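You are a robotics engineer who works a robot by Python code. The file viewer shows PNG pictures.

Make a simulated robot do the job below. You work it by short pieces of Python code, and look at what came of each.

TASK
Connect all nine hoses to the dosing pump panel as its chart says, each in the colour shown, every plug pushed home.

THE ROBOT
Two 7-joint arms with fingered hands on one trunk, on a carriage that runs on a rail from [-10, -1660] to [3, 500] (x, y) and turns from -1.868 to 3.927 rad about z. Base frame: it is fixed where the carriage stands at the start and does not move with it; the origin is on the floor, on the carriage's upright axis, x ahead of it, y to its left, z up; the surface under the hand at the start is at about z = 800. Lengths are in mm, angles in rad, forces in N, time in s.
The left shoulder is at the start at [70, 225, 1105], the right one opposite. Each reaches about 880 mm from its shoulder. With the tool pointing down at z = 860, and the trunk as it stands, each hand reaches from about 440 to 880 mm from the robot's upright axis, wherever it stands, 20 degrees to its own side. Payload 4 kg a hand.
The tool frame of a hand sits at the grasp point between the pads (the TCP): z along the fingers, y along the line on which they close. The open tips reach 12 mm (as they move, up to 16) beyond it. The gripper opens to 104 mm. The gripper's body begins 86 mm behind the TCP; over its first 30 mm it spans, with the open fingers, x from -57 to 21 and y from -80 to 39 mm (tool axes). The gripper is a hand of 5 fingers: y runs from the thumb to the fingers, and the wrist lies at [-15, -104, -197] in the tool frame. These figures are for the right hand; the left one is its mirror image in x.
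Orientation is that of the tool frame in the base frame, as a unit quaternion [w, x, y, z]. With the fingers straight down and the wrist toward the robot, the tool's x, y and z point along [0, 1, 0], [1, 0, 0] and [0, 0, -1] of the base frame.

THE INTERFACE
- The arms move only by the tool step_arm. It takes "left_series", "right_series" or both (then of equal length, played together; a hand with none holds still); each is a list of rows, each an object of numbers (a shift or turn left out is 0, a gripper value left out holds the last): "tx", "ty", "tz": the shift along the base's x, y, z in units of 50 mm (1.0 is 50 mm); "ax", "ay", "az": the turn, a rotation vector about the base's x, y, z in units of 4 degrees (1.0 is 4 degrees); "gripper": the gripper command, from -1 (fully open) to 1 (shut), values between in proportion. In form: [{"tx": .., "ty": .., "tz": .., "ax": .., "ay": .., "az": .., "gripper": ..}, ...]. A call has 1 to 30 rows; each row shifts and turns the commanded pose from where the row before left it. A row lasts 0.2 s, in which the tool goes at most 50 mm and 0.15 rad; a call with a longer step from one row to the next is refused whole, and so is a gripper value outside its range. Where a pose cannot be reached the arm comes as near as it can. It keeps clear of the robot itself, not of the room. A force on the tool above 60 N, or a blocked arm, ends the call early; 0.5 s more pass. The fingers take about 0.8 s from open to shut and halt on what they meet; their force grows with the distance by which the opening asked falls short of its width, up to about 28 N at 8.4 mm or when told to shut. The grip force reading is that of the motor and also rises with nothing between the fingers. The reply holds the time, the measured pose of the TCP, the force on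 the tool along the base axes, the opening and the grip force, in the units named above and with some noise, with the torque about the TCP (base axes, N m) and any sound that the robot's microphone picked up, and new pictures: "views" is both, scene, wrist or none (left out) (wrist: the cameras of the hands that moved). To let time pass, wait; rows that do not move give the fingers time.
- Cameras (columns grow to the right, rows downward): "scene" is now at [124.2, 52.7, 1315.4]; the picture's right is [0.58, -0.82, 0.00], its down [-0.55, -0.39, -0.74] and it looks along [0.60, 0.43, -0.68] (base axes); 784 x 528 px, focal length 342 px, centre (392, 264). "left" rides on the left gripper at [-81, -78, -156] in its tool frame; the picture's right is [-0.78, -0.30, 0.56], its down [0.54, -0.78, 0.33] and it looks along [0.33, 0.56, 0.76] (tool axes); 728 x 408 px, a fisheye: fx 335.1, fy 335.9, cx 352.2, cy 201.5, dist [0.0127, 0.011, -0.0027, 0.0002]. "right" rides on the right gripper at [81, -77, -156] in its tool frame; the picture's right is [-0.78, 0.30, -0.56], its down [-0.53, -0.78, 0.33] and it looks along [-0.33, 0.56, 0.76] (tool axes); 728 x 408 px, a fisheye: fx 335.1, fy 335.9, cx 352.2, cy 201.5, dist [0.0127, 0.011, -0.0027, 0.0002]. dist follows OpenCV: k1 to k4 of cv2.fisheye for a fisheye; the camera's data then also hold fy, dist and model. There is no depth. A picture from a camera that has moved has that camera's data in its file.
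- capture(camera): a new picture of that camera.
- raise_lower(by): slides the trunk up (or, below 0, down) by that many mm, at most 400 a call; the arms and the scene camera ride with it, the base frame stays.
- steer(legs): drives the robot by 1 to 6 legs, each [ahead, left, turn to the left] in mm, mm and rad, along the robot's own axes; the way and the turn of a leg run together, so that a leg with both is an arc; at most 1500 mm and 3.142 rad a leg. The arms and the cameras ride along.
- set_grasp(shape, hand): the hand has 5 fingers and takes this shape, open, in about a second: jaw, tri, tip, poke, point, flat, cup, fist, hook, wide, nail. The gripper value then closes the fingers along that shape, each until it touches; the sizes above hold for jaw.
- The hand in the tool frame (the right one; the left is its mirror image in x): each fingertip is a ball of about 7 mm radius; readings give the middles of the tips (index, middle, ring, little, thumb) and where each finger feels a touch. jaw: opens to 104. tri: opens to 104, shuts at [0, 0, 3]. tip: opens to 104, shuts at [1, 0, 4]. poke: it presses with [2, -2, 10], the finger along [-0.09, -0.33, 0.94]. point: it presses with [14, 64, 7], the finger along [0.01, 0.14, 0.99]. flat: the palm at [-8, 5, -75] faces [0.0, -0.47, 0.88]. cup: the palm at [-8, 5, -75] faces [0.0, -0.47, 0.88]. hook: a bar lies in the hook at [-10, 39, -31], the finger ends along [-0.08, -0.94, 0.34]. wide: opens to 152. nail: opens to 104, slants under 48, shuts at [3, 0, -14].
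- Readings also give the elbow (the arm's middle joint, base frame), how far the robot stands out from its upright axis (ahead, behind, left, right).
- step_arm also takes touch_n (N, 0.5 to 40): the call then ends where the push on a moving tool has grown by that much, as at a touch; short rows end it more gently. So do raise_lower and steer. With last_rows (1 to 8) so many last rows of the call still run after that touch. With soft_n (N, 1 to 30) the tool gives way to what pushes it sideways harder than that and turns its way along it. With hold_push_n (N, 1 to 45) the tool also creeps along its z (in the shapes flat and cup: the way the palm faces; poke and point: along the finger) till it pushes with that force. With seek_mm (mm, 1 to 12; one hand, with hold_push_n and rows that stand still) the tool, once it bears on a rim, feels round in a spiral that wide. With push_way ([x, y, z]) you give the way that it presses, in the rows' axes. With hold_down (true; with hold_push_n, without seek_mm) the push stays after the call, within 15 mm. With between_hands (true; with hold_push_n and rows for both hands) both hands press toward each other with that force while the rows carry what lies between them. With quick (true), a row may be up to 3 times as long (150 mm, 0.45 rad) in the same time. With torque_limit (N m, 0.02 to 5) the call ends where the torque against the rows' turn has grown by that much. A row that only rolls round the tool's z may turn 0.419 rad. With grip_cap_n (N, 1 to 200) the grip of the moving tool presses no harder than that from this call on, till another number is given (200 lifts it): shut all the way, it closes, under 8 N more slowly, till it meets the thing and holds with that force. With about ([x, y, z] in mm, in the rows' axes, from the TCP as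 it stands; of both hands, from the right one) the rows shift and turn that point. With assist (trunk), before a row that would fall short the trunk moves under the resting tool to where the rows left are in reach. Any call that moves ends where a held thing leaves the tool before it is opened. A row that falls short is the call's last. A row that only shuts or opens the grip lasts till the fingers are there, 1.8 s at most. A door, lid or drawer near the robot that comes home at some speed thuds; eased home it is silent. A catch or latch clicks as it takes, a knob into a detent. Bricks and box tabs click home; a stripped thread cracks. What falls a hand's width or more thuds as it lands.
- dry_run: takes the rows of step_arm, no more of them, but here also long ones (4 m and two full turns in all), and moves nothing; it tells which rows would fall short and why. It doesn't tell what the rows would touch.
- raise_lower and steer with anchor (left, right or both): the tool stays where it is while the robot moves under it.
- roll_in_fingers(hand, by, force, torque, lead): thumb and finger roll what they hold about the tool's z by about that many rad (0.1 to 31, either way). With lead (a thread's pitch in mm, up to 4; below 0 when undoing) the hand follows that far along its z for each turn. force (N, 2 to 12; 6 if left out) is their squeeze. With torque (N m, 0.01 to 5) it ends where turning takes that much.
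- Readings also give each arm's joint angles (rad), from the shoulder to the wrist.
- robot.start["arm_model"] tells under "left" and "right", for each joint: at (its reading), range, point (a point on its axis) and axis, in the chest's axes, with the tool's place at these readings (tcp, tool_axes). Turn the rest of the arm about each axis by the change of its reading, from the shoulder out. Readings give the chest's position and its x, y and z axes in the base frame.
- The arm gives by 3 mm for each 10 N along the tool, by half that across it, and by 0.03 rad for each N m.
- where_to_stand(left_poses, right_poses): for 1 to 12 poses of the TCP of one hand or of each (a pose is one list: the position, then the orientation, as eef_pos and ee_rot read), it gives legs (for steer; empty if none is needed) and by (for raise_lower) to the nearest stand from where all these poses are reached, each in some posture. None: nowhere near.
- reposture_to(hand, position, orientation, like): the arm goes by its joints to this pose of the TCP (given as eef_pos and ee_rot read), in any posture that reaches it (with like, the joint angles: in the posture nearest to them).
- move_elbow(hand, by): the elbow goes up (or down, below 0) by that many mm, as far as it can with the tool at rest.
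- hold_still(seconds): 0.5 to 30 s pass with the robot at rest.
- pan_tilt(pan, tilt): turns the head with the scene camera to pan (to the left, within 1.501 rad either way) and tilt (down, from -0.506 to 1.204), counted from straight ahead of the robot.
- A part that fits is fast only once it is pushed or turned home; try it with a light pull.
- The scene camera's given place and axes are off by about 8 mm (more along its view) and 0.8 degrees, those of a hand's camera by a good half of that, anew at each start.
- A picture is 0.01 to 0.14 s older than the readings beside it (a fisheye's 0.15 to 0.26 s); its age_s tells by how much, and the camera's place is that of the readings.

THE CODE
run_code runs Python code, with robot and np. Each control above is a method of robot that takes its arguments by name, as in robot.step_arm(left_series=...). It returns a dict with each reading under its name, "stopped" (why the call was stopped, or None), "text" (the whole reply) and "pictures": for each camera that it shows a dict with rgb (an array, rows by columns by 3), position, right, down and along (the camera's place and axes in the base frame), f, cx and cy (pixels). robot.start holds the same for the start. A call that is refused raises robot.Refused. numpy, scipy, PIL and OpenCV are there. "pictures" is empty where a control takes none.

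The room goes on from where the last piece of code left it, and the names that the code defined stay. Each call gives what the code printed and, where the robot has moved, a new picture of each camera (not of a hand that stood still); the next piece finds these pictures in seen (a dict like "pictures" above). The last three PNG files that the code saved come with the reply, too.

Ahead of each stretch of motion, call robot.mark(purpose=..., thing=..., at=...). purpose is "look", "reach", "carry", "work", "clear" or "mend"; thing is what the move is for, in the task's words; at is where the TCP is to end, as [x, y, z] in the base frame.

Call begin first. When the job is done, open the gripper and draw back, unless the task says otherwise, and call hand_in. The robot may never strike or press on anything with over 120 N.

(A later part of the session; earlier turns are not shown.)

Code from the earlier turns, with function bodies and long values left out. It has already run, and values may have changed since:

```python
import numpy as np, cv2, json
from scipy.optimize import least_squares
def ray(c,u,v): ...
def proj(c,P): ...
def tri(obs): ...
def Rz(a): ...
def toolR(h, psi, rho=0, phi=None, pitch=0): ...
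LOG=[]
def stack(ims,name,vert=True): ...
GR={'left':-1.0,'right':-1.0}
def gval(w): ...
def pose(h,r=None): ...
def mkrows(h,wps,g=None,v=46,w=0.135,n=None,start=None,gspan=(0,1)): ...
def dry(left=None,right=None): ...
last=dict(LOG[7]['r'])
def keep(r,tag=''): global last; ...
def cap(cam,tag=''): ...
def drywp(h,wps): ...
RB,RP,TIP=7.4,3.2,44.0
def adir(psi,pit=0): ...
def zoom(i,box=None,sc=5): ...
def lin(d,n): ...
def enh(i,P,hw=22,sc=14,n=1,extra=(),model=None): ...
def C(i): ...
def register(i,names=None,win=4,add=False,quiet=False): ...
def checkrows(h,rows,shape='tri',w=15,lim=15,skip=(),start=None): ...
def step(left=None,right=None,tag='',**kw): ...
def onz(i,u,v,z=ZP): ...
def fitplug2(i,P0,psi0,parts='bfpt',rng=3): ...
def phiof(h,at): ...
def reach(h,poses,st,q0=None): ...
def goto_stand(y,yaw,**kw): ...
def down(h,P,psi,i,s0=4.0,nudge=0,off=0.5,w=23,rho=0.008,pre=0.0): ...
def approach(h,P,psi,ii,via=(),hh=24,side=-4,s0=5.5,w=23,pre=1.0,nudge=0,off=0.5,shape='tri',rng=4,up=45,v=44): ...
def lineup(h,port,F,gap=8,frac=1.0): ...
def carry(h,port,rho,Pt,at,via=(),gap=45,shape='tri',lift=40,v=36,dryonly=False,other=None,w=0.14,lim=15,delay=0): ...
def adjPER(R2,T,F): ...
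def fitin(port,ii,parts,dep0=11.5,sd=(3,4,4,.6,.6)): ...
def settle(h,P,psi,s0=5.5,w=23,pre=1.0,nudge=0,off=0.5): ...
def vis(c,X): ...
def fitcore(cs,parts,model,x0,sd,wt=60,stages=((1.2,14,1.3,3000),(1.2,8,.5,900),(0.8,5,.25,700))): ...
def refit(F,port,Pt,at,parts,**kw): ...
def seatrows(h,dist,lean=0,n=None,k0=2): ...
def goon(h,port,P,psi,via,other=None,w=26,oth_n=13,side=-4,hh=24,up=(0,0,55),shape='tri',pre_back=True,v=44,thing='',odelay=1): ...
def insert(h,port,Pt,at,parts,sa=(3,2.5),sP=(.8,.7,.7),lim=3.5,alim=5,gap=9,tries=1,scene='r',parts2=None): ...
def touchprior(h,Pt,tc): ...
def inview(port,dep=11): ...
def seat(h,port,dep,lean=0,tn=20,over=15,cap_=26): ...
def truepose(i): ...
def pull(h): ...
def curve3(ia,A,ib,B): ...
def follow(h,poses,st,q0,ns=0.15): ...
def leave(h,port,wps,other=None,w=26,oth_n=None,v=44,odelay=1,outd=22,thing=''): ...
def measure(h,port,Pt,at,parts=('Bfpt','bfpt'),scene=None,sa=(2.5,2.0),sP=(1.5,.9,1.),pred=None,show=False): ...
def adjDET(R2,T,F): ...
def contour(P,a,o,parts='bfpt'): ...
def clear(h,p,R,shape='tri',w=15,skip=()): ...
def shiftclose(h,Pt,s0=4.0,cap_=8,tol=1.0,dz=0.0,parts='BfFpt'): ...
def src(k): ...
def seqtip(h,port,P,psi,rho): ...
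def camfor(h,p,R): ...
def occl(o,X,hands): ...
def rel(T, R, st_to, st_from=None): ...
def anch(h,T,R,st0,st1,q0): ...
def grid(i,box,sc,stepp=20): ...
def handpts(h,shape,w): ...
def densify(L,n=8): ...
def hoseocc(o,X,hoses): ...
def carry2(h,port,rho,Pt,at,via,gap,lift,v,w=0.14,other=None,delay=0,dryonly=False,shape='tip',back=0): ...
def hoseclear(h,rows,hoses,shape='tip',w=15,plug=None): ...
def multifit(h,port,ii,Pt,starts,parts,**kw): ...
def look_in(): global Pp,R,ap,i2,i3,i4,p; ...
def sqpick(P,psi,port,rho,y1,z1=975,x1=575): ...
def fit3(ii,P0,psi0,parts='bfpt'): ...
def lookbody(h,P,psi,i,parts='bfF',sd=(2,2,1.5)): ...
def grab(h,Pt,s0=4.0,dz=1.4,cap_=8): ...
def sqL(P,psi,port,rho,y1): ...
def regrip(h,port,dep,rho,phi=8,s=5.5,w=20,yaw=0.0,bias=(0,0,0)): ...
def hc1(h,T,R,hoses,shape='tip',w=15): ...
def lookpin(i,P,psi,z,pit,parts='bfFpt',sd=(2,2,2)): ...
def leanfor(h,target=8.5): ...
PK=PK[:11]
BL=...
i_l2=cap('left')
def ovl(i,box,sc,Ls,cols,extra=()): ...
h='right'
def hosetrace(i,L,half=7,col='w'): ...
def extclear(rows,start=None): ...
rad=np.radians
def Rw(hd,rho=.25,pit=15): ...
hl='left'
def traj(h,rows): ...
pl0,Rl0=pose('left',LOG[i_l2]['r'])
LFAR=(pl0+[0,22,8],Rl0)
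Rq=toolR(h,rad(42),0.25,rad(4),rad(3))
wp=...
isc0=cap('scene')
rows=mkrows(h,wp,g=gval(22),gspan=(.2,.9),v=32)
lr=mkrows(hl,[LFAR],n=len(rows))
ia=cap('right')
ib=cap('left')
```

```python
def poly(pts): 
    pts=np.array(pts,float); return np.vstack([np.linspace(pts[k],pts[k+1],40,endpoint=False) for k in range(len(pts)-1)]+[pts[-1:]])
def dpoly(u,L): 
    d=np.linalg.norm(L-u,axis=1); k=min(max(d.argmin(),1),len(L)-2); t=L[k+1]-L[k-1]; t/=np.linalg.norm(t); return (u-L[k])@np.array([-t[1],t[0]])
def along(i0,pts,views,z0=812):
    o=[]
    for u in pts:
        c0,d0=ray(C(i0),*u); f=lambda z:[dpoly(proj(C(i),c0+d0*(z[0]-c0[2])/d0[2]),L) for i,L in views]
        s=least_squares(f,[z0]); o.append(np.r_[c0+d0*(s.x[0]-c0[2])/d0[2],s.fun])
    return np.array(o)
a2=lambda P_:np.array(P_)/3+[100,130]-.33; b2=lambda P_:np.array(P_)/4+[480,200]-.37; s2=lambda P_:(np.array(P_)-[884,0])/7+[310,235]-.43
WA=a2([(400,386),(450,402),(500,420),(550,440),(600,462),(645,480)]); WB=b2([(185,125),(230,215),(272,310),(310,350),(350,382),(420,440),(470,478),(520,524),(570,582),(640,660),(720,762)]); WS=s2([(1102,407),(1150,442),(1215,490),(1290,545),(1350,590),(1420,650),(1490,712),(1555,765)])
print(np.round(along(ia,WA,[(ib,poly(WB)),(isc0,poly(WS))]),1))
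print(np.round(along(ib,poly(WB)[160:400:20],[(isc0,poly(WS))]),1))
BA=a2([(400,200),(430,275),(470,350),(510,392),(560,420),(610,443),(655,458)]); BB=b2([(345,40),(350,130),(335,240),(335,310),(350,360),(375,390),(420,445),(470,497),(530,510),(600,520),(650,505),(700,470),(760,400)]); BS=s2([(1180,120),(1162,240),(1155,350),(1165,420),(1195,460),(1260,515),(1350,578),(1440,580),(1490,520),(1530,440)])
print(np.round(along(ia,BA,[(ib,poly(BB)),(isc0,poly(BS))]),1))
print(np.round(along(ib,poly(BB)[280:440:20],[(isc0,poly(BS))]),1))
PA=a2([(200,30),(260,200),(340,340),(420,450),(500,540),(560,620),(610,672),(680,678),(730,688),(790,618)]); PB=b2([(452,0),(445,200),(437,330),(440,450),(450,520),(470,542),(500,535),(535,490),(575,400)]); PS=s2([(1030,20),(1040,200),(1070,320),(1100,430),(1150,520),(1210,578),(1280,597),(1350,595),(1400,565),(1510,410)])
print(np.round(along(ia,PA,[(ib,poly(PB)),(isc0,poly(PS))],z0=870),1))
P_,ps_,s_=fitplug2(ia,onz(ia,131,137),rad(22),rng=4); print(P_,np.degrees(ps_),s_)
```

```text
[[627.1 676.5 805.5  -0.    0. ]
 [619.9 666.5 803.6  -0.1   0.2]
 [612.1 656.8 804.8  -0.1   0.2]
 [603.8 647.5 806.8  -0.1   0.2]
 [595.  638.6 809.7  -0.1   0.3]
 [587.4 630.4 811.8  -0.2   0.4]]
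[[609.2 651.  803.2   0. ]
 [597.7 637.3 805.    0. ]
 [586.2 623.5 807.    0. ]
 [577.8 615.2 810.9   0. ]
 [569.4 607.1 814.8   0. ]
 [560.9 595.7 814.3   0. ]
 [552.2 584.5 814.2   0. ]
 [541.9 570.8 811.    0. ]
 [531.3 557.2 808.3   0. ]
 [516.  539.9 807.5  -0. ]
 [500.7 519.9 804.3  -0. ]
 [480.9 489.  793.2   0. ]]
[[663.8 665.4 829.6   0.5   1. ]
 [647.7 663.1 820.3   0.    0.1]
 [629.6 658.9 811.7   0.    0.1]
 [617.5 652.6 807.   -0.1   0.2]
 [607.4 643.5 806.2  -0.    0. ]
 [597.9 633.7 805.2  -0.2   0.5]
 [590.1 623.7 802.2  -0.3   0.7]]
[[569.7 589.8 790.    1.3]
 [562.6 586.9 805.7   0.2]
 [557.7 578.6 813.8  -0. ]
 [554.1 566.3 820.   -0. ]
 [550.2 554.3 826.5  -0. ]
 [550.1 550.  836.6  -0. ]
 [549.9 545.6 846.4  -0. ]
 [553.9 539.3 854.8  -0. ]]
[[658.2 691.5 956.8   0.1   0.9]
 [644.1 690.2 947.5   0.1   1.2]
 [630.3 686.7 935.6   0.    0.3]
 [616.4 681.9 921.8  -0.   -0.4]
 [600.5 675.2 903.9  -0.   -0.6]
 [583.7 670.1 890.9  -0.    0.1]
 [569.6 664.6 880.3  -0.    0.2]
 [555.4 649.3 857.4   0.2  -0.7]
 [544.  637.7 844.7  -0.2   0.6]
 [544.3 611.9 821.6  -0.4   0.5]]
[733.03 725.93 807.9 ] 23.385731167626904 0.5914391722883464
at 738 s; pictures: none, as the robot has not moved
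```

```python
PK=np.array([(741,691,989),(700,691,979),(658,691.5,957),(630,686.7,935.6),(600.5,675,904),(569.6,664.6,880),(555,649,857),(544,637.7,844),(544,612,821),(555,578,807),(596,544,808),(635,527,823),(685,529,845)],float)
BL=np.array([(698,550,981),(669,544,974),(638,526,955),(607,522,927),(580,522,898),(562,530,860),(550,552,831),(557.7,578.6,813.8),(572,600,806),(598,634,805),(617.5,652.6,807),(648,663,820),(712,661,849)],float)
S_=handpts(h,'tri',16)
for Qc in ((575,613,813.5),(583,624,812)):
  for hd in (15,28,40):
    for rh,pt in ((.1,-4),(.2,-4),(.2,4)):
        Rq=toolR(h,rad(hd),rh,rad(4),rad(pt)); Tq=np.array(Qc)-Rq[:,2]*2.5; Qs=Tq+S_[:,:3]@Rq.T
        d=lambda L:(lambda D:(round(D.min()),int(D.argmin())))(np.linalg.norm(Qs[:,None]-densify(L)[None],axis=2).min(1)-S_[:,3]-4)
        print(Qc,hd,rh,pt,'pink',d(PK),'blue up',d(BL[:7]),'blue low',d(BL[7:]),'tips z',Qs[[0,5,10],2].round(1))
```

```text
(575, 613, 813.5) 15 0.1 -4 pink (-2, 12) blue up (16, 15) blue low (-7, 5) tips z [810.8 810.8 814.5]
(575, 613, 813.5) 15 0.2 -4 pink (4, 12) blue up (12, 15) blue low (-9, 5) tips z [809.3 809.4 816. ]
(575, 613, 813.5) 15 0.2 4 pink (3, 12) blue up (10, 15) blue low (-10, 5) tips z [810.6 808.1 816. ]
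(575, 613, 813.5) 28 0.1 -4 pink (-4, 12) blue up (14, 15) blue low (-5, 5) tips z [810.8 810.8 814.5]
(575, 613, 813.5) 28 0.2 -4 pink (2, 12) blue up (11, 15) blue low (-7, 5) tips z [809.3 809.4 816. ]
(575, 613, 813.5) 28 0.2 4 pink (4, 12) blue up (7, 15) blue low (-7, 5) tips z [810.6 808.1 816. ]
(575, 613, 813.5) 40 0.1 -4 pink (-2, 12) blue up (14, 16) blue low (-3, 5) tips z [810.8 810.8 814.5]
(575, 613, 813.5) 40 0.2 -4 pink (3, 12) blue up (11, 16) blue low (-4, 5) tips z [809.3 809.4 816. ]
(575, 613, 813.5) 40 0.2 4 pink (4, 11) blue up (3, 16) blue low (-4, 5) tips z [810.6 808.1 816. ]
(583, 624, 812) 15 0.1 -4 pink (-6, 13) blue up (27, 15) blue low (-7, 5) tips z [809.3 809.3 813. ]
(583, 624, 812) 15 0.2 -4 pink (2, 12) blue up (23, 15) blue low (-9, 5) tips z [807.8 807.9 814.5]
(583, 624, 812) 15 0.2 4 pink (-3, 12) blue up (21, 15) blue low (-10, 5) tips z [809.1 806.6 814.5]
(583, 624, 812) 28 0.1 -4 pink (-7, 12) blue up (26, 15) blue low (-6, 5) tips z [809.3 809.3 813. ]
(583, 624, 812) 28 0.2 -4 pink (-2, 12) blue up (22, 16) blue low (-7, 5) tips z [807.8 807.9 814.5]
(583, 624, 812) 28 0.2 4 pink (-4, 12) blue up (16, 16) blue low (-7, 5) tips z [809.1 806.6 814.5]
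(583, 624, 812) 40 0.1 -4 pink (-11, 12) blue up (24, 16) blue low (-3, 5) tips z [809.3 809.3 813. ]
(583, 624, 812) 40 0.2 -4 pink (-4, 12) blue up (21, 16) blue low (-4, 5) tips z [807.8 807.9 814.5]
(583, 624, 812) 40 0.2 4 pink (-2, 12) blue up (13, 16) blue low (-4, 5) tips z [809.1 806.6 814.5]
at 738 s; pictures: none, as the robot has not moved
```

```python
Q=np.array([575.,614,813.8]); Rq=toolR(h,rad(30),0.07,rad(4),rad(-4)); Tq=Q-Rq[:,2]*3.2; st=truepose(ia)
rows=mkrows(h,[(Tq+[9,-5,24],toolR(h,rad(32),0.2,rad(4),rad(-2)),12),(Tq+[1,-1,9],Rq,5),(Tq,Rq)],v=13,w=0.07,start=st,g=gval(20))
print(hoseclear(h,rows,[PK,BL[:7],BL[7:]],'tri',19)); checkrows(h,rows,'tri',20)
robot.mark(purpose="mend",thing="white hose whose plug slipped",at=[float(x) for x in Tq])
r=step(right=rows); ia=cap('right'); ib=cap('left'); register(ib,win=3); p,R=truepose(ia); print(p,R.T@(Q-p))
tips=[p+R@np.array(t) for t in (r['right_fingertips'][0],r['right_fingertips'][1],r['right_fingertips'][4])]
Wd=np.array([(612,657,804.8),(603.8,647.5,806.8),(595,638.6,809.7),(587.4,630,811.8),(575,614,813.8),(561,596,814.5)])
stack([ovl(ia,(230,150,480,370),4,[Wd,tips],[(255,0,0),(0,255,255)],[Q]),ovl(ib,(540,250,660,370),7,[Wd,tips],[(255,0,0),(0,255,255)],[Q])],'a.png',False)
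```

```text
[[20 19 17 14  9  1 -5 -7]
 [26 26 24 23 20 19 17 15]
 [39 34 27 20 12  5 -1 -4]]
  rows 8 ['every row is in reach'] near: {}
right t 740.4 p [574.4, 613.5, 815.2] F [-0.2, -0.1, -0.5] T [0.03, 0.06, 0.01] w 21.1 gf 0.1 q [ 0.9   0.17 -1.27  1.11  0.5  -1.82  2.33] elb [419.7, 385.5, 1082.1] stop: None
    ["right joints allow a turn about the tool's z of: [1.047, -2.269]"]
  reg 441 left ['1O'] shift [-0.13  0.33 -0.54] rot [-0.27 -0.42  0.16] rms 0.04
[574.25 613.75 815.52] [0.78 0.28 1.71]
at 740 s; pictures: scene, right, a.png
```

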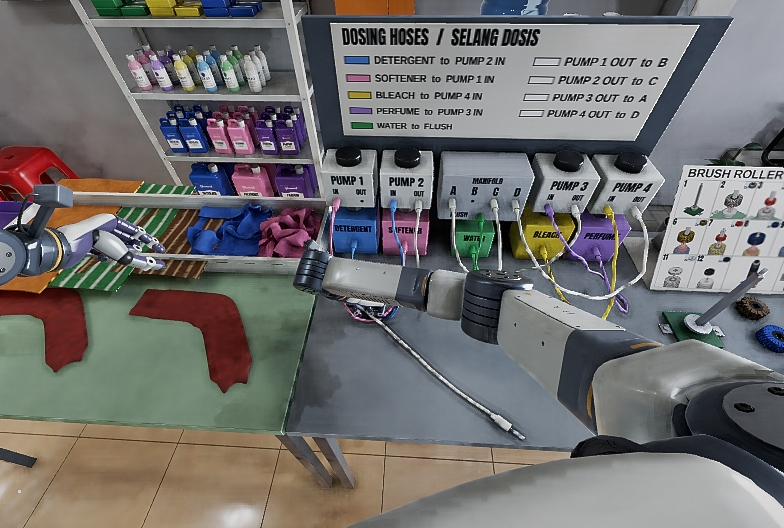

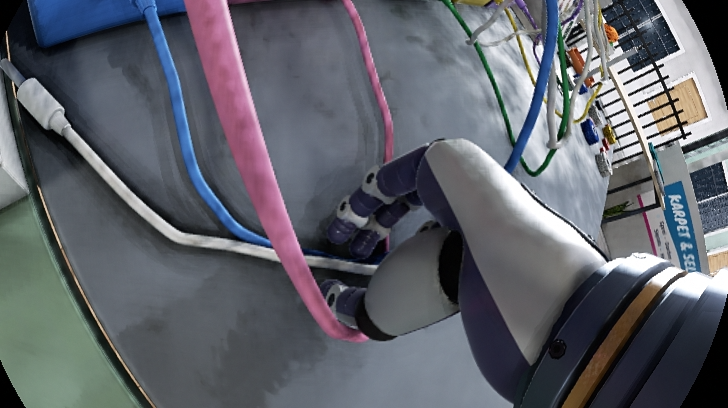

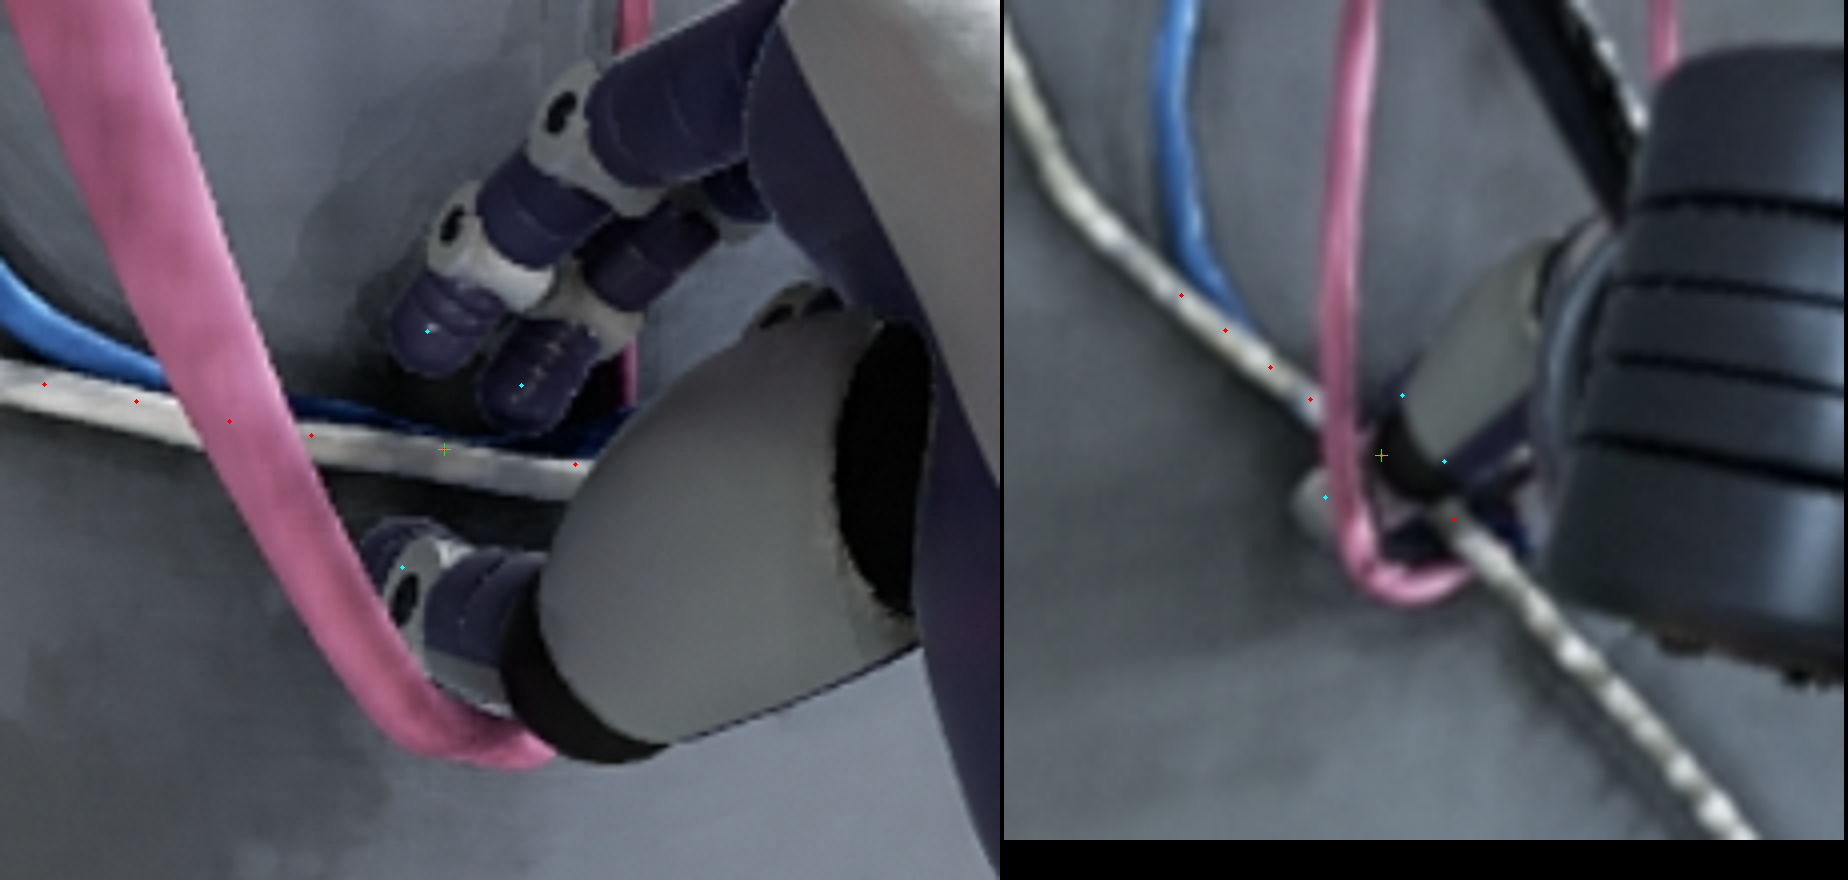

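```python
r=step(right=lin(-Rq[:,1]*1.8+[0,0,.3],1)+[dict(gripper=1.0)],grip_cap_n=9); print(r.get('right_touch'),r['right_fingertips'])
ia=cap('right'); ib=cap('left')
stack([zoom(ia,(200,150,480,370),4),zoom(ib,(520,230,680,390),5)],'a.png',False)
```

```text
right t 741.9 p [573.7, 614.8, 816.5] F [1.1, -0.6, 2.4] T [-0.01, 0.01, 0.03] w 0.0 gf 8.8 q [ 0.91  0.18 -1.29  1.12  0.52 -1.82  2.34] elb [420.8, 388.2, 1086.9] stop: None
    ["right joints allow a turn about the tool's z of: [1.047, -2.269]"]
None [[9.7, 3.4, 3.8], [-8.4, 7.7, 5.4], [-24.9, -6.8, -55.1], [-36.3, -7.3, -61.9], [0.5, -13.1, 4.3]]
at 742 s; pictures: scene, right, a.png
```

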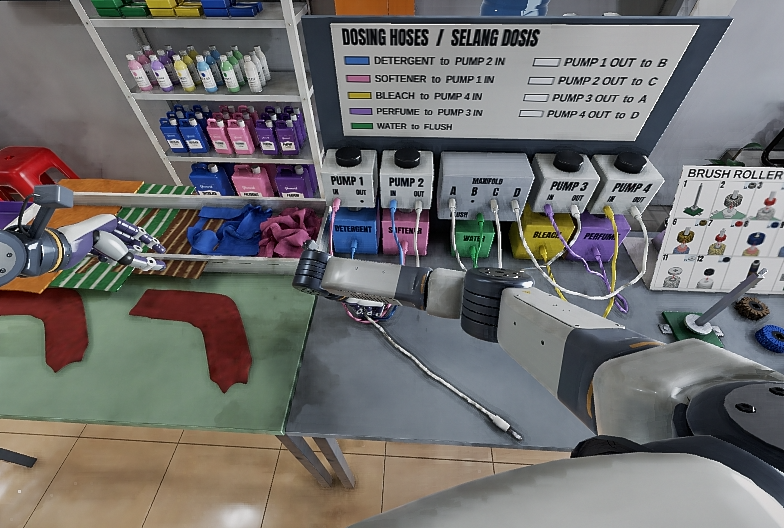

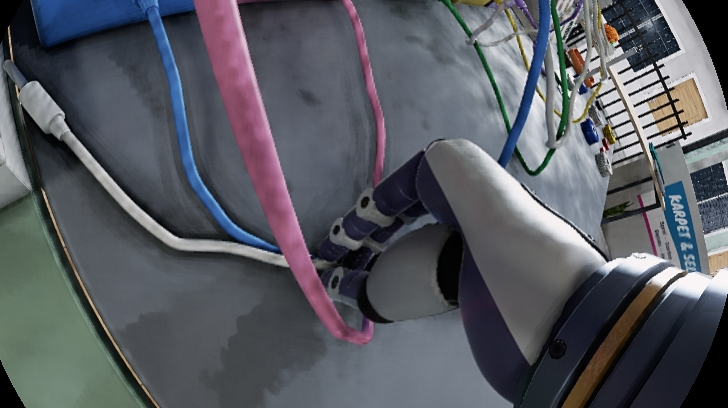

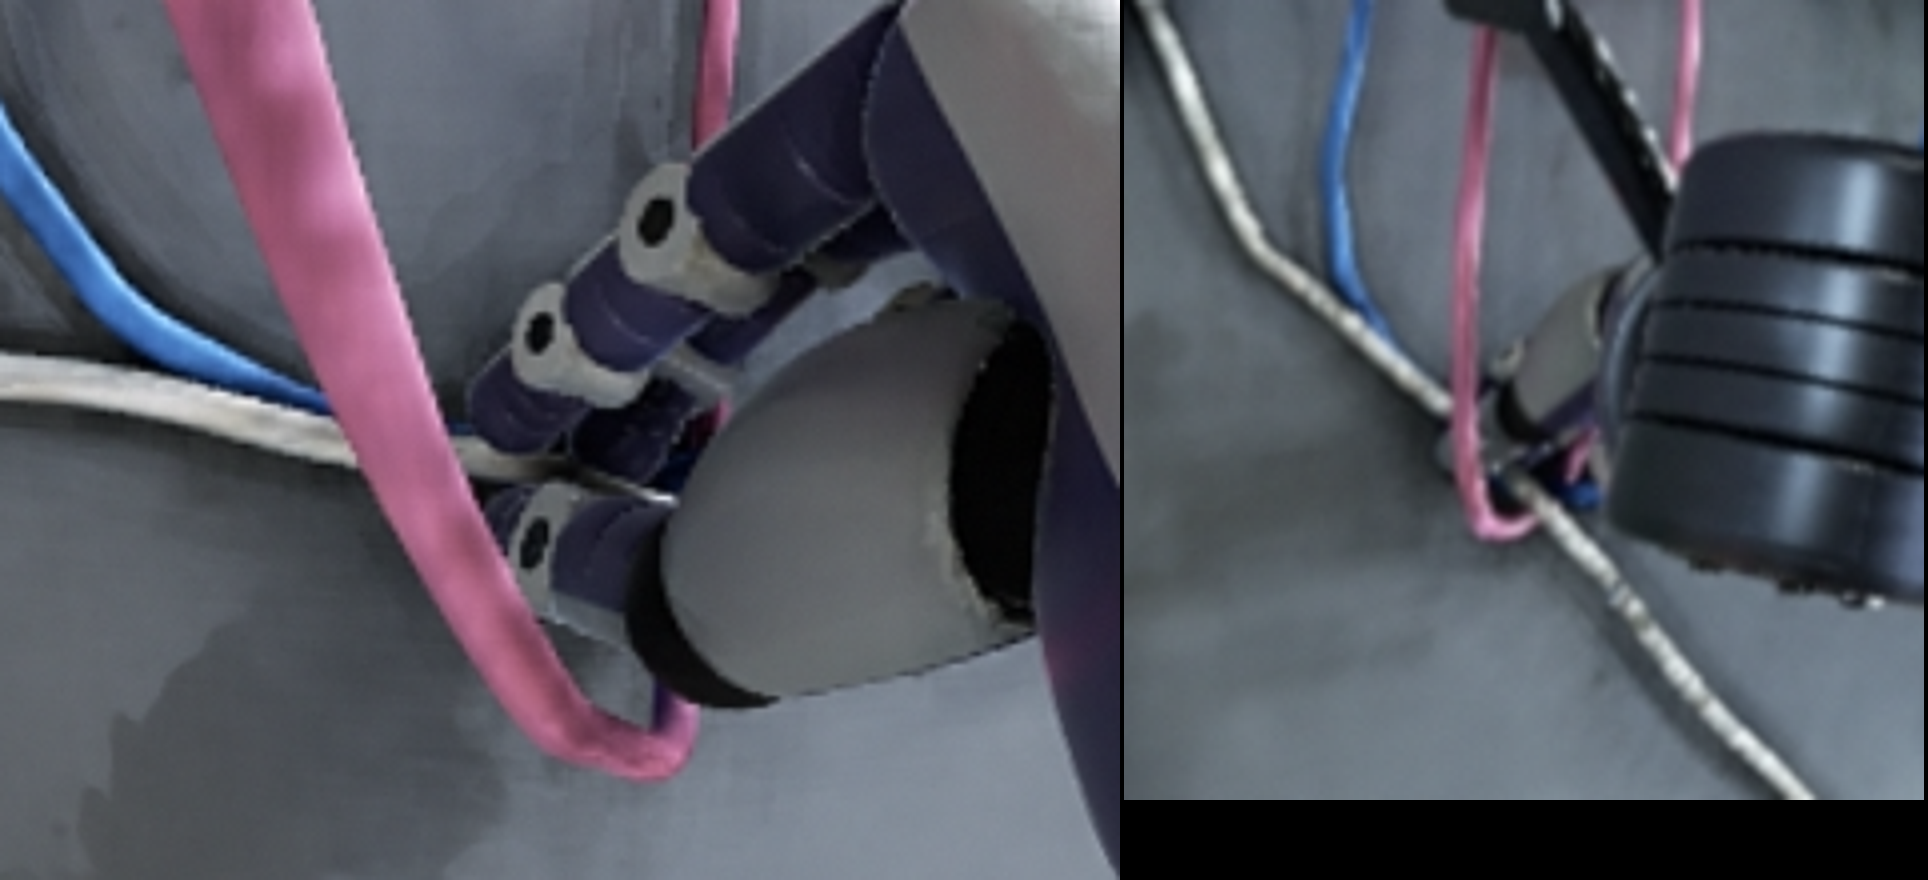

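```python
wp1=[(np.array([571,609,850.]),toolR(h,rad(28),.2,rad(4),rad(5)),20),(np.array([556,602,895.]),toolR(h,rad(24),.27,rad(4),rad(16)),25),(np.array([532,596,935.]),toolR(h,rad(17),.33,rad(4),rad(23)))]
rows=mkrows(h,wp1,v=20,w=0.09); print(hoseclear(h,rows,[PK,BL[:7]],'tri',6))
wp2=[(np.array([505,594,968.]),toolR(h,rad(-6),.4,rad(4),rad(27)),25),(np.array([440,598,1000.]),toolR(h,rad(0),.4,rad(4),rad(30)),30),(np.array([408,612,995.]),toolR(h,rad(26),.3,rad(4),rad(28)),30),(np.array([430,650,920.]),toolR(h,rad(38),.2,rad(4),rad(22)),40),(np.array([448,660,820.]),toolR(h,rad(38),.08,rad(4),rad(10)))]
drywp(h,[(w[0],w[1]) for w in wp1+wp2])
if checkrows(h,rows,'tri',6,lim=25):
    robot.mark(purpose="mend",thing="white hose whose plug slipped",at=[532.,596.,935.])
    r=step(right=rows); print(r['right_fingertips'])
    ia=cap('right'); ib=cap('left'); ic=cap('scene'); stack([zoom(ib,(450,80,728,408),3),zoom(ic,(280,190,560,460),3)],'a.png',False)
```

```text
[[ 0  8 14 20 31 45 61 72 78]
 [16 17 21 26 28 35 45 54 60]]
["right hand would fall short: row 4, 5, 6 (row 4: the arm would meet the robot's body; short by 14.0 mm and 0.122 rad; another posture of the arm reaches the last pose; with assist the robot looks for a place from which the rows are in reach)"]
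  rows 9 ['every row is in reach'] near: {}
right t 744.5 p [532.3, 596.3, 934.5] F [0.3, 0.4, -0.8] T [0.01, 0.01, 0.02] w 0.0 gf 9.0 q [ 0.78  0.47 -1.15  1.91  0.36 -1.95  2.83] elb [412.0, 283.2, 1073.5] stop: None
    ["right joints allow a turn about the tool's z of: [0.175, -6.283]"]
[[9.9, 5.0, 4.8], [-8.1, 5.6, 6.0], [-24.9, -3.4, -65.9], [-36.4, -5.8, -70.7], [-0.7, -11.1, 3.9]]
at 745 s; pictures: scene, right, a.png
```

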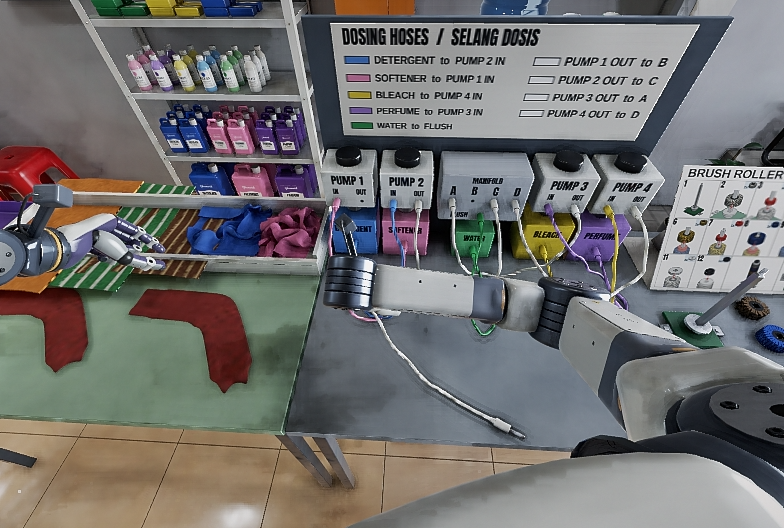

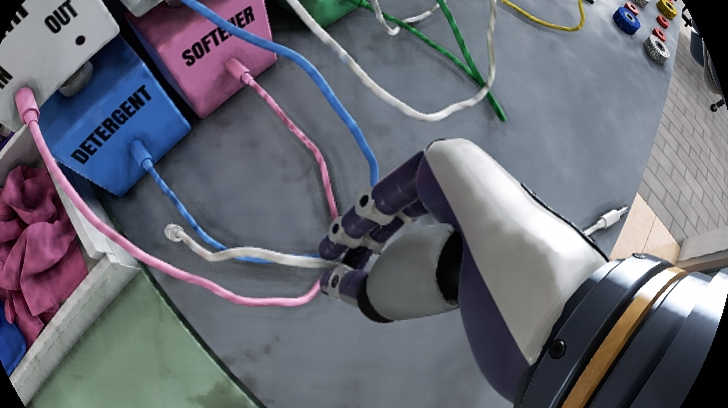

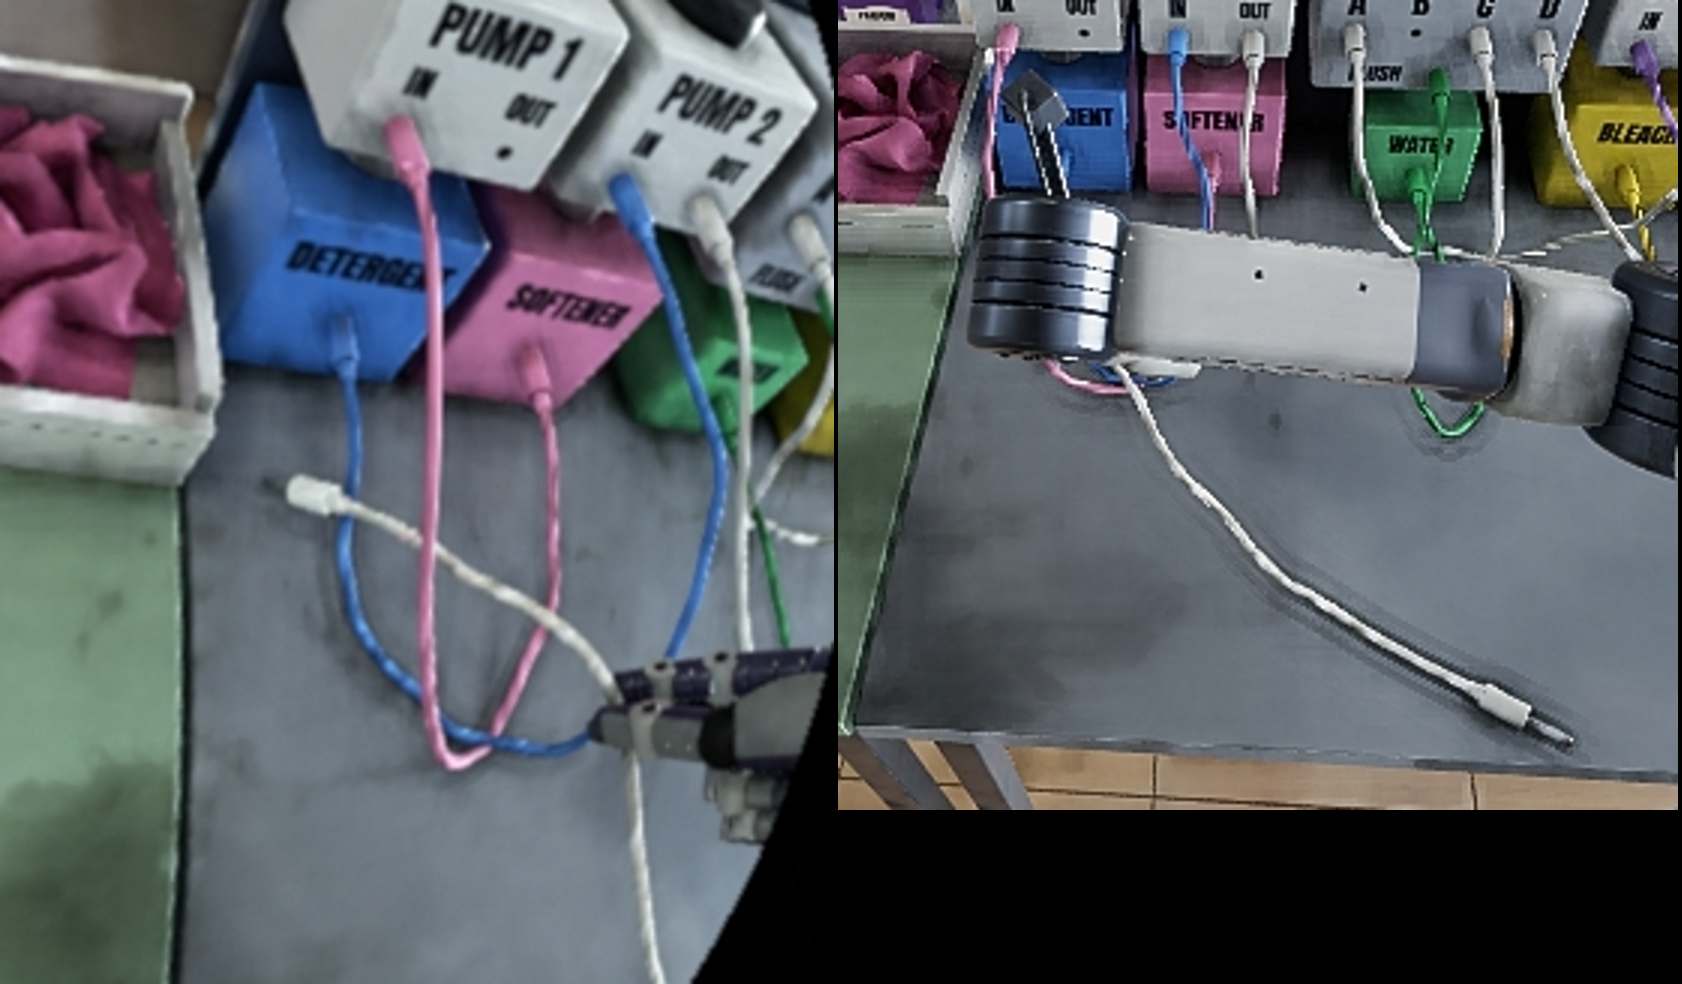

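```python
register(ia,win=6); register(ib,win=4); register(ic,win=3)
b3=lambda P_:np.array(P_)/3+[450,80]-.33
A=[(176,234),(186,242),(196,250),(208,256),(224,254),(244,252),(270,256),(296,261),(318,263)]
B=b3([(312,496),(350,507),(400,530),(450,562),(500,590),(550,620),(585,652),(612,695)])
Wn=along(ib,B,[(ia,poly([(168,228)]+A+[(330,265)]))],z0=880); print(np.round(Wn,1))
Pb,e=tri([(C(ia),173,232),(C(ib),*b3([312,496]))]); print(Pb,e)
x,s=fitcore([C(ia),C(ib)],['bf','bfpt'],lambda x,j:(np.array(x[:3]),adir(rad(x[3]),rad(x[4]))),np.r_[Pb,35,-55],np.array([3,3,3,12,8.]),wt=100); print(x,s)
Pw=x[:3]; aw=adir(rad(x[3]),rad(x[4])); print('tip',Pw+aw*TIP)
stack([enh(ia,Pw,30,9,model=(Pw,aw)),enh(ib,Pw,30,9,model=(Pw,aw))],'a.png',False)
a_=onz(ic,280+(1505-838)/3-.33,190+703/3-.33); b_=onz(ic,280+(1570-838)/3-.33,190+740/3-.33); PR,psR,s_=fitplug2(ic,a_,np.arctan2(*(b_-a_)[1::-1]),rng=4); print(PR,np.degrees(psR),s_)
```

```text
reg 444 right ['1O'] shift [-0.41  1.65 -0.58] rot [-0.45 -0.2  -0.65] rms 0.06
  reg 445 left ['1O'] shift [-0.62 -0.63 -0.11] rot [-0.31  0.48  0.45] rms 0.06
  reg 446 scene ['1O', 'B'] shift [-0.02 -0.1  -0.11] rot [-0.12  0.11  0.1 ] rms 0.03
[[673.3 684.1 833.1   0. ]
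 [655.5 677.2 857.1  -0. ]
 [631.  668.7 884.1   0. ]
 [606.3 659.8 905.8   0. ]
 [589.1 645.1 918.4   0. ]
 [572.1 630.3 929.9  -0. ]
 [556.4 620.  936.7   0. ]
 [539.6 607.  935.3   0. ]]
[673.39 684.3  833.54] [array([0.2, 0.2]), array([ 0. , -0.2])]
[673.13 684.   835.06  24.55 -53.19] [0.55 0.38]
tip [697.11 694.95 799.83]
[333.07 327.81 807.9 ] -117.77221429945928 0.659265940367088
at 745 s; pictures: a.png
```

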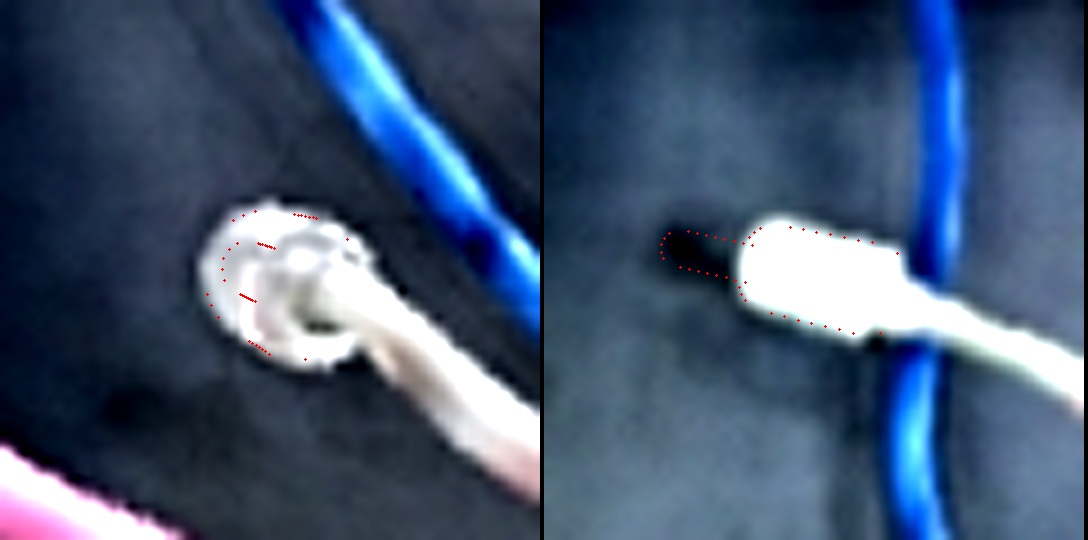

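```python
def Rw(hd,rho=.25,pit=15): return toolR(h,rad(hd),rho,rad(4),rad(pit))
hang=np.vstack([densify(np.vstack([Wn[::-1,:3],Pw])),[Pw+aw*s for s in (10,20,30,41)]])-pose(h)[0]; HR=np.r_[[4]*(len(hang)-6),8,8,8,4,4,4][:len(hang)]
def hangclear(rows):
    o=[]
    for p,R in traj(h,rows):
        hd=np.arctan2(R[1,0],R[0,0]); Qx=p+hang@Rz(hd-hd0).T
        o.append(np.r_[p.round(),Qx[-1].round(),[int((np.linalg.norm(Qx[:,None]-densify(L)[None],axis=2).min(1)-HR-4).min()) for L in (PK,BL)],round(np.linalg.norm(p-PR))])
    return np.array(o).astype(int)
R_=pose(h)[1]; hd0=np.arctan2(R_[1,0],R_[0,0])
for nm,wp2 in dict(
 a=[(np.array([505,572,1000.]),Rw(20,.45,20),25),(np.array([462,535,1062.]),Rw(34,.6,18),30),(np.array([460,575,1062.]),Rw(44,.55,18),30),(np.array([470,690,975.]),Rw(42,.3,18),40),(np.array([468,688,925.]),Rw(41,.2,16),20),(np.array([445,655,820.]),Rw(40,.08,8))],
 b=[(np.array([512,572,1000.]),Rw(22,.55,22),25),(np.array([480,520,1062.]),Rw(42,.75,22),30),(np.array([478,560,1062.]),Rw(52,.7,22),30),(np.array([474,690,975.]),Rw(44,.4,20),40),(np.array([468,688,925.]),Rw(41,.2,16),20),(np.array([445,655,820.]),Rw(40,.08,8))]).items():
    rows=mkrows(h,wp2,v=30,w=0.11); print(nm); print(hangclear(rows)); checkrows(h,rows,'tri',6)
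```

```text
a
[[ 529  593  943  691  692  811    9   10  356]
 [ 521  586  961  682  687  829   12   14  355]
 [ 510  577  987  669  681  855   14   21  354]
 [ 497  565 1011  651  678  879   10   46  353]
 [ 483  553 1032  628  677  900    3   74  351]
 [ 469  543 1051  603  678  919    0  101  352]
 [ 461  551 1062  581  699  929   30  125  362]
 [ 461  579 1056  567  737  924   64  143  375]
 [ 462  603 1041  566  763  908   79  148  383]
 [ 464  627 1023  569  786  891   93  154  391]
 [ 467  650 1005  571  809  873  111  164  401]
 [ 468  673  986  574  831  854  124  173  411]
 [ 469  688  961  575  846  829  122  178  414]
 [ 468  688  932  575  845  800  108  173  404]
 [ 463  681  904  571  839  772   99  163  389]
 [ 457  673  876  565  830  744   94  149  373]
 [ 451  664  849  559  821  717   90  139  359]
 [ 447  658  830  555  815  697   91  134  350]
 [ 445  655  820  553  811  688   93  133  346]]
  rows 19 ['every row is in reach'] near: {}
b
[[ 529  593  944  692  692  811    9   11  357]
 [ 524  586  962  684  689  830   11   16  356]
 [ 516  576  988  672  684  856   13   23  357]
 [ 508  565 1008  657  682  876   12   42  356]
 [ 500  553 1023  641  681  891    3   62  353]
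 [ 493  541 1037  623  680  905    0   81  351]
 [ 486  531 1051  604  680  919    0  101  352]
 [ 480  532 1061  584  692  928   24  121  357]
 [ 478  557 1059  565  726  927   57  140  370]
 [ 477  583 1047  562  753  914   74  147  378]
 [ 477  607 1030  565  776  898   85  151  385]
 [ 476  632 1014  568  798  882  101  160  394]
 [ 475  656  998  571  820  866  115  169  405]
 [ 474  678  979  574  840  847  125  178  414]
 [ 472  689  955  575  849  823  119  179  414]
 [ 468  688  931  575  846  799  108  173  404]
 [ 463  681  903  570  838  771   99  163  388]
 [ 457  673  876  565  830  744   94  149  373]
 [ 451  664  849  559  821  716   90  139  359]
 [ 447  658  830  555  814  697   91  134  350]
 [ 445  655  820  553  811  688   93  133  346]]
  rows 21 ['every row is in reach'] near: {}
at 745 s; pictures: scene
```

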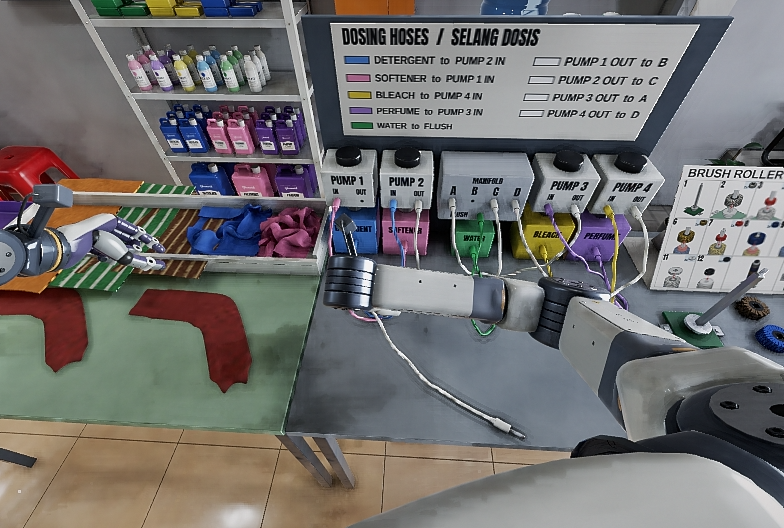

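```python
wp2=[(np.array([505,562,1000.]),Rw(18,.45,20),25),(np.array([455,522,1068.]),Rw(30,.6,18),25),(np.array([452,570,1068.]),Rw(43,.55,18),30),(np.array([470,680,985.]),Rw(41,.33,20),40),(np.array([470,684,950.]),Rw(40,.27,20))]
rows=mkrows(h,wp2,v=25,w=0.1); print(hangclear(rows))
if checkrows(h,rows,'tri',6):
    robot.mark(purpose="mend",thing="white hose whose plug slipped",at=[445.,655.,820.])
    r=step(right=rows); print(r['right_fingertips'],[l for l in r['text'].split('\n') if 'heard' in l])
    ia=cap('right'); ib=cap('left'); ic=cap('scene'); stack([zoom(ib,(330,180,728,408),3)],'a.png',False)
```

```text
[[ 529  593  941  692  691  809   10    9  356]
 [ 524  585  955  686  684  823   15   10  353]
 [ 515  575  975  678  674  843   22    6  350]
 [ 506  564  995  668  665  863   27   23  348]
 [ 495  554 1013  653  660  881   23   45  346]
 [ 482  544 1031  634  658  899   20   69  344]
 [ 469  533 1048  615  655  916   16   93  345]
 [ 458  531 1064  594  664  932   19  115  350]
 [ 453  547 1068  576  692  936   34  130  361]
 [ 453  570 1064  564  725  931   59  144  372]
 [ 455  591 1052  562  749  920   75  148  379]
 [ 459  610 1038  565  767  906   82  149  385]
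 [ 462  629 1024  569  786  891   93  154  392]
 [ 465  648 1009  573  804  877  107  162  400]
 [ 468  666  994  576  822  862  118  168  409]
 [ 470  680  975  579  836  843  123  172  413]
 [ 470  683  958  580  838  826  116  169  409]
 [ 470  684  950  581  839  818  112  168  407]]
  rows 18 ['every row is in reach'] near: {}
right t 748.5 p [470.5, 684.5, 950.3] F [-0.7, 0.2, -0.3] T [0.0, 0.0, -0.03] w 0.0 gf 8.3 q [ 0.95  0.3  -1.36  1.88  0.47 -1.92  2.69] elb [436.8, 353.1, 1100.4] stop: None
    ["right joints allow a turn about the tool's z of: [0.349, -6.283]"]
[[9.9, 5.0, 4.8], [-8.1, 5.6, 6.0], [-24.9, -3.4, -65.9], [-36.4, -5.8, -70.7], [-0.7, -11.1, 3.9]] []
at 749 s; pictures: scene, right, a.png
```

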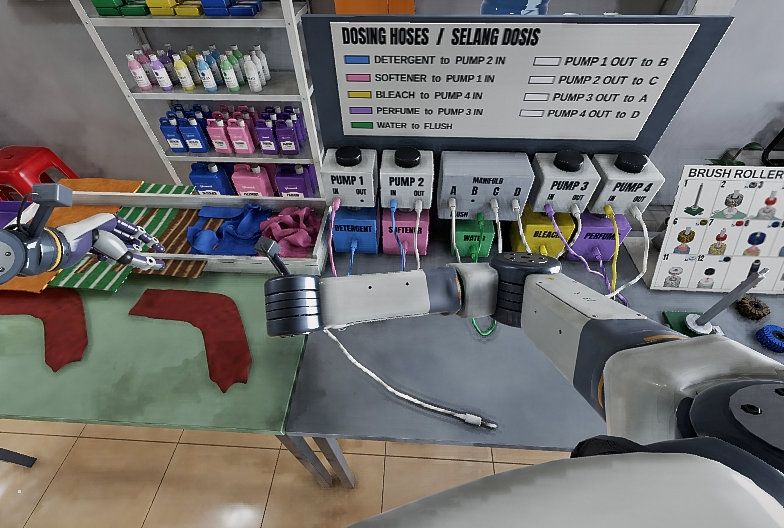

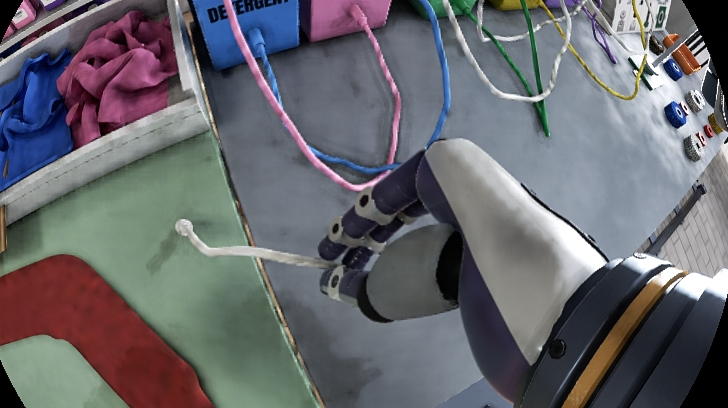

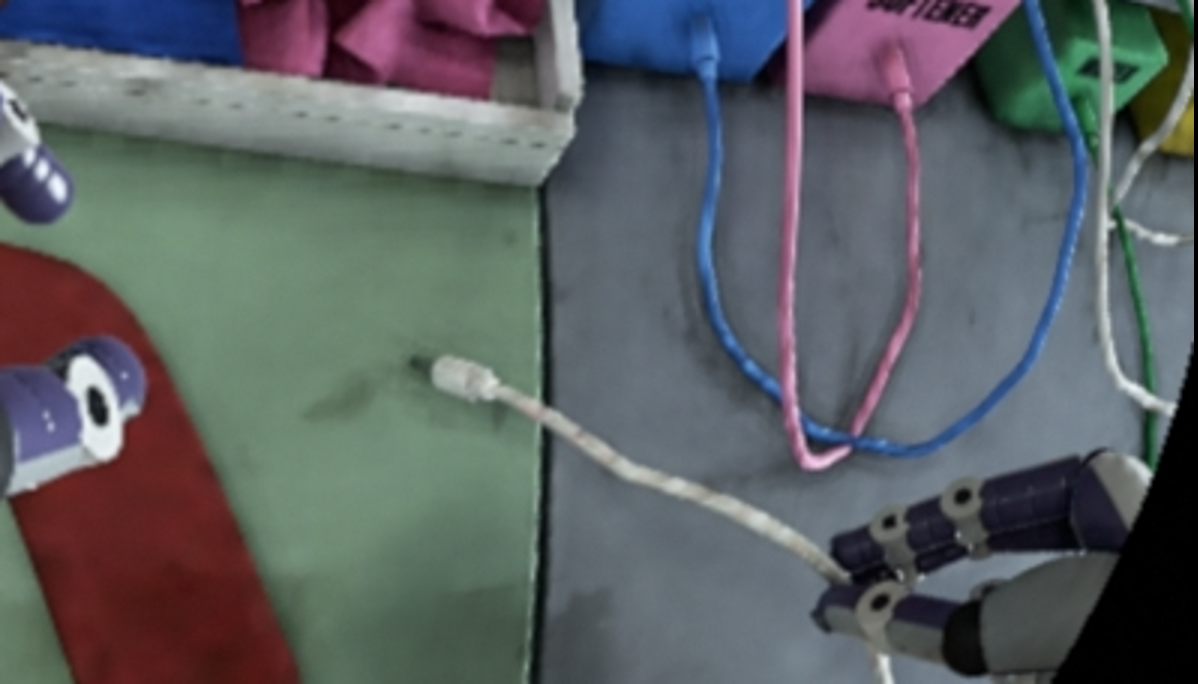

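```python
register(ib,win=4); register(ic,win=3,quiet=True)
Pb,e=tri([(C(ia),184,227),(C(ib),330+462/3-.33,180+377/3-.33)]); print(Pb,e)
x,s=fitcore([C(ia),C(ib)],['bf','bfpt'],lambda x,j:(np.array(x[:3]),adir(rad(x[3]),rad(x[4]))),np.r_[Pb,35,-58],np.array([3,3,3,12,8.]),wt=100); print(x,s)
Pw=x[:3]; aw=adir(rad(x[3]),rad(x[4])); tipw=Pw+aw*TIP; print('tip',tipw, tipw-pose(h)[0])
a_=onz(ic,474,420); b_=onz(ic,496,426); PR,psR,s_=fitplug2(ic,a_,np.arctan2(*(b_-a_)[1::-1]),rng=4); print(PR,np.degrees(psR),s_)
```

```text
reg 448 left ['1O'] shift [-0.73 -0.74 -0.13] rot [-0.36  0.56  0.52] rms 0.07
[571.12 797.3  834.96] [array([0. , 0.2]), array([ 0. , -0.1])]
[570.9  797.43 836.36  37.39 -58.56] [0.53 0.41]
tip [589.13 811.37 798.82] [ 118.63  126.87 -151.48]
[340.67 381.85 807.9 ] -104.80154182966491 0.67489965183659
at 749 s; pictures: none, as the robot has not moved
```

```python
wp3=[(np.array([448,665,912.]),Rw(38,.22,16),25),(np.array([434,657,860.]),Rw(37,.13,10),20),(np.array([434,657,816.5]),Rw(37,.05,3))]
rows=mkrows(h,wp3,v=17,w=0.09)
if checkrows(h,rows,'tri',6):
    robot.mark(purpose="mend",thing="white hose whose plug slipped",at=[434.,657.,816.])
    r=step(right=rows); ia=cap('right'); ib=cap('left'); ic=cap('scene'); stack([zoom(ib,(330,180,728,408),3)],'a.png',False)
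```

```text
rows 11 ['every row is in reach'] near: {}
right t 751.3 p [433.5, 656.4, 816.1] F [-0.1, 0.7, 0.1] T [0.0, 0.0, 0.02] w 0.0 gf 9.1 q [ 0.81  0.13 -1.49  1.5   0.45 -1.97  2.67] elb [390.5, 392.8, 1054.0] stop: None
    ["right joints allow a turn about the tool's z of: [0.349, -6.283]"]
at 751 s; pictures: scene, right, a.png
```

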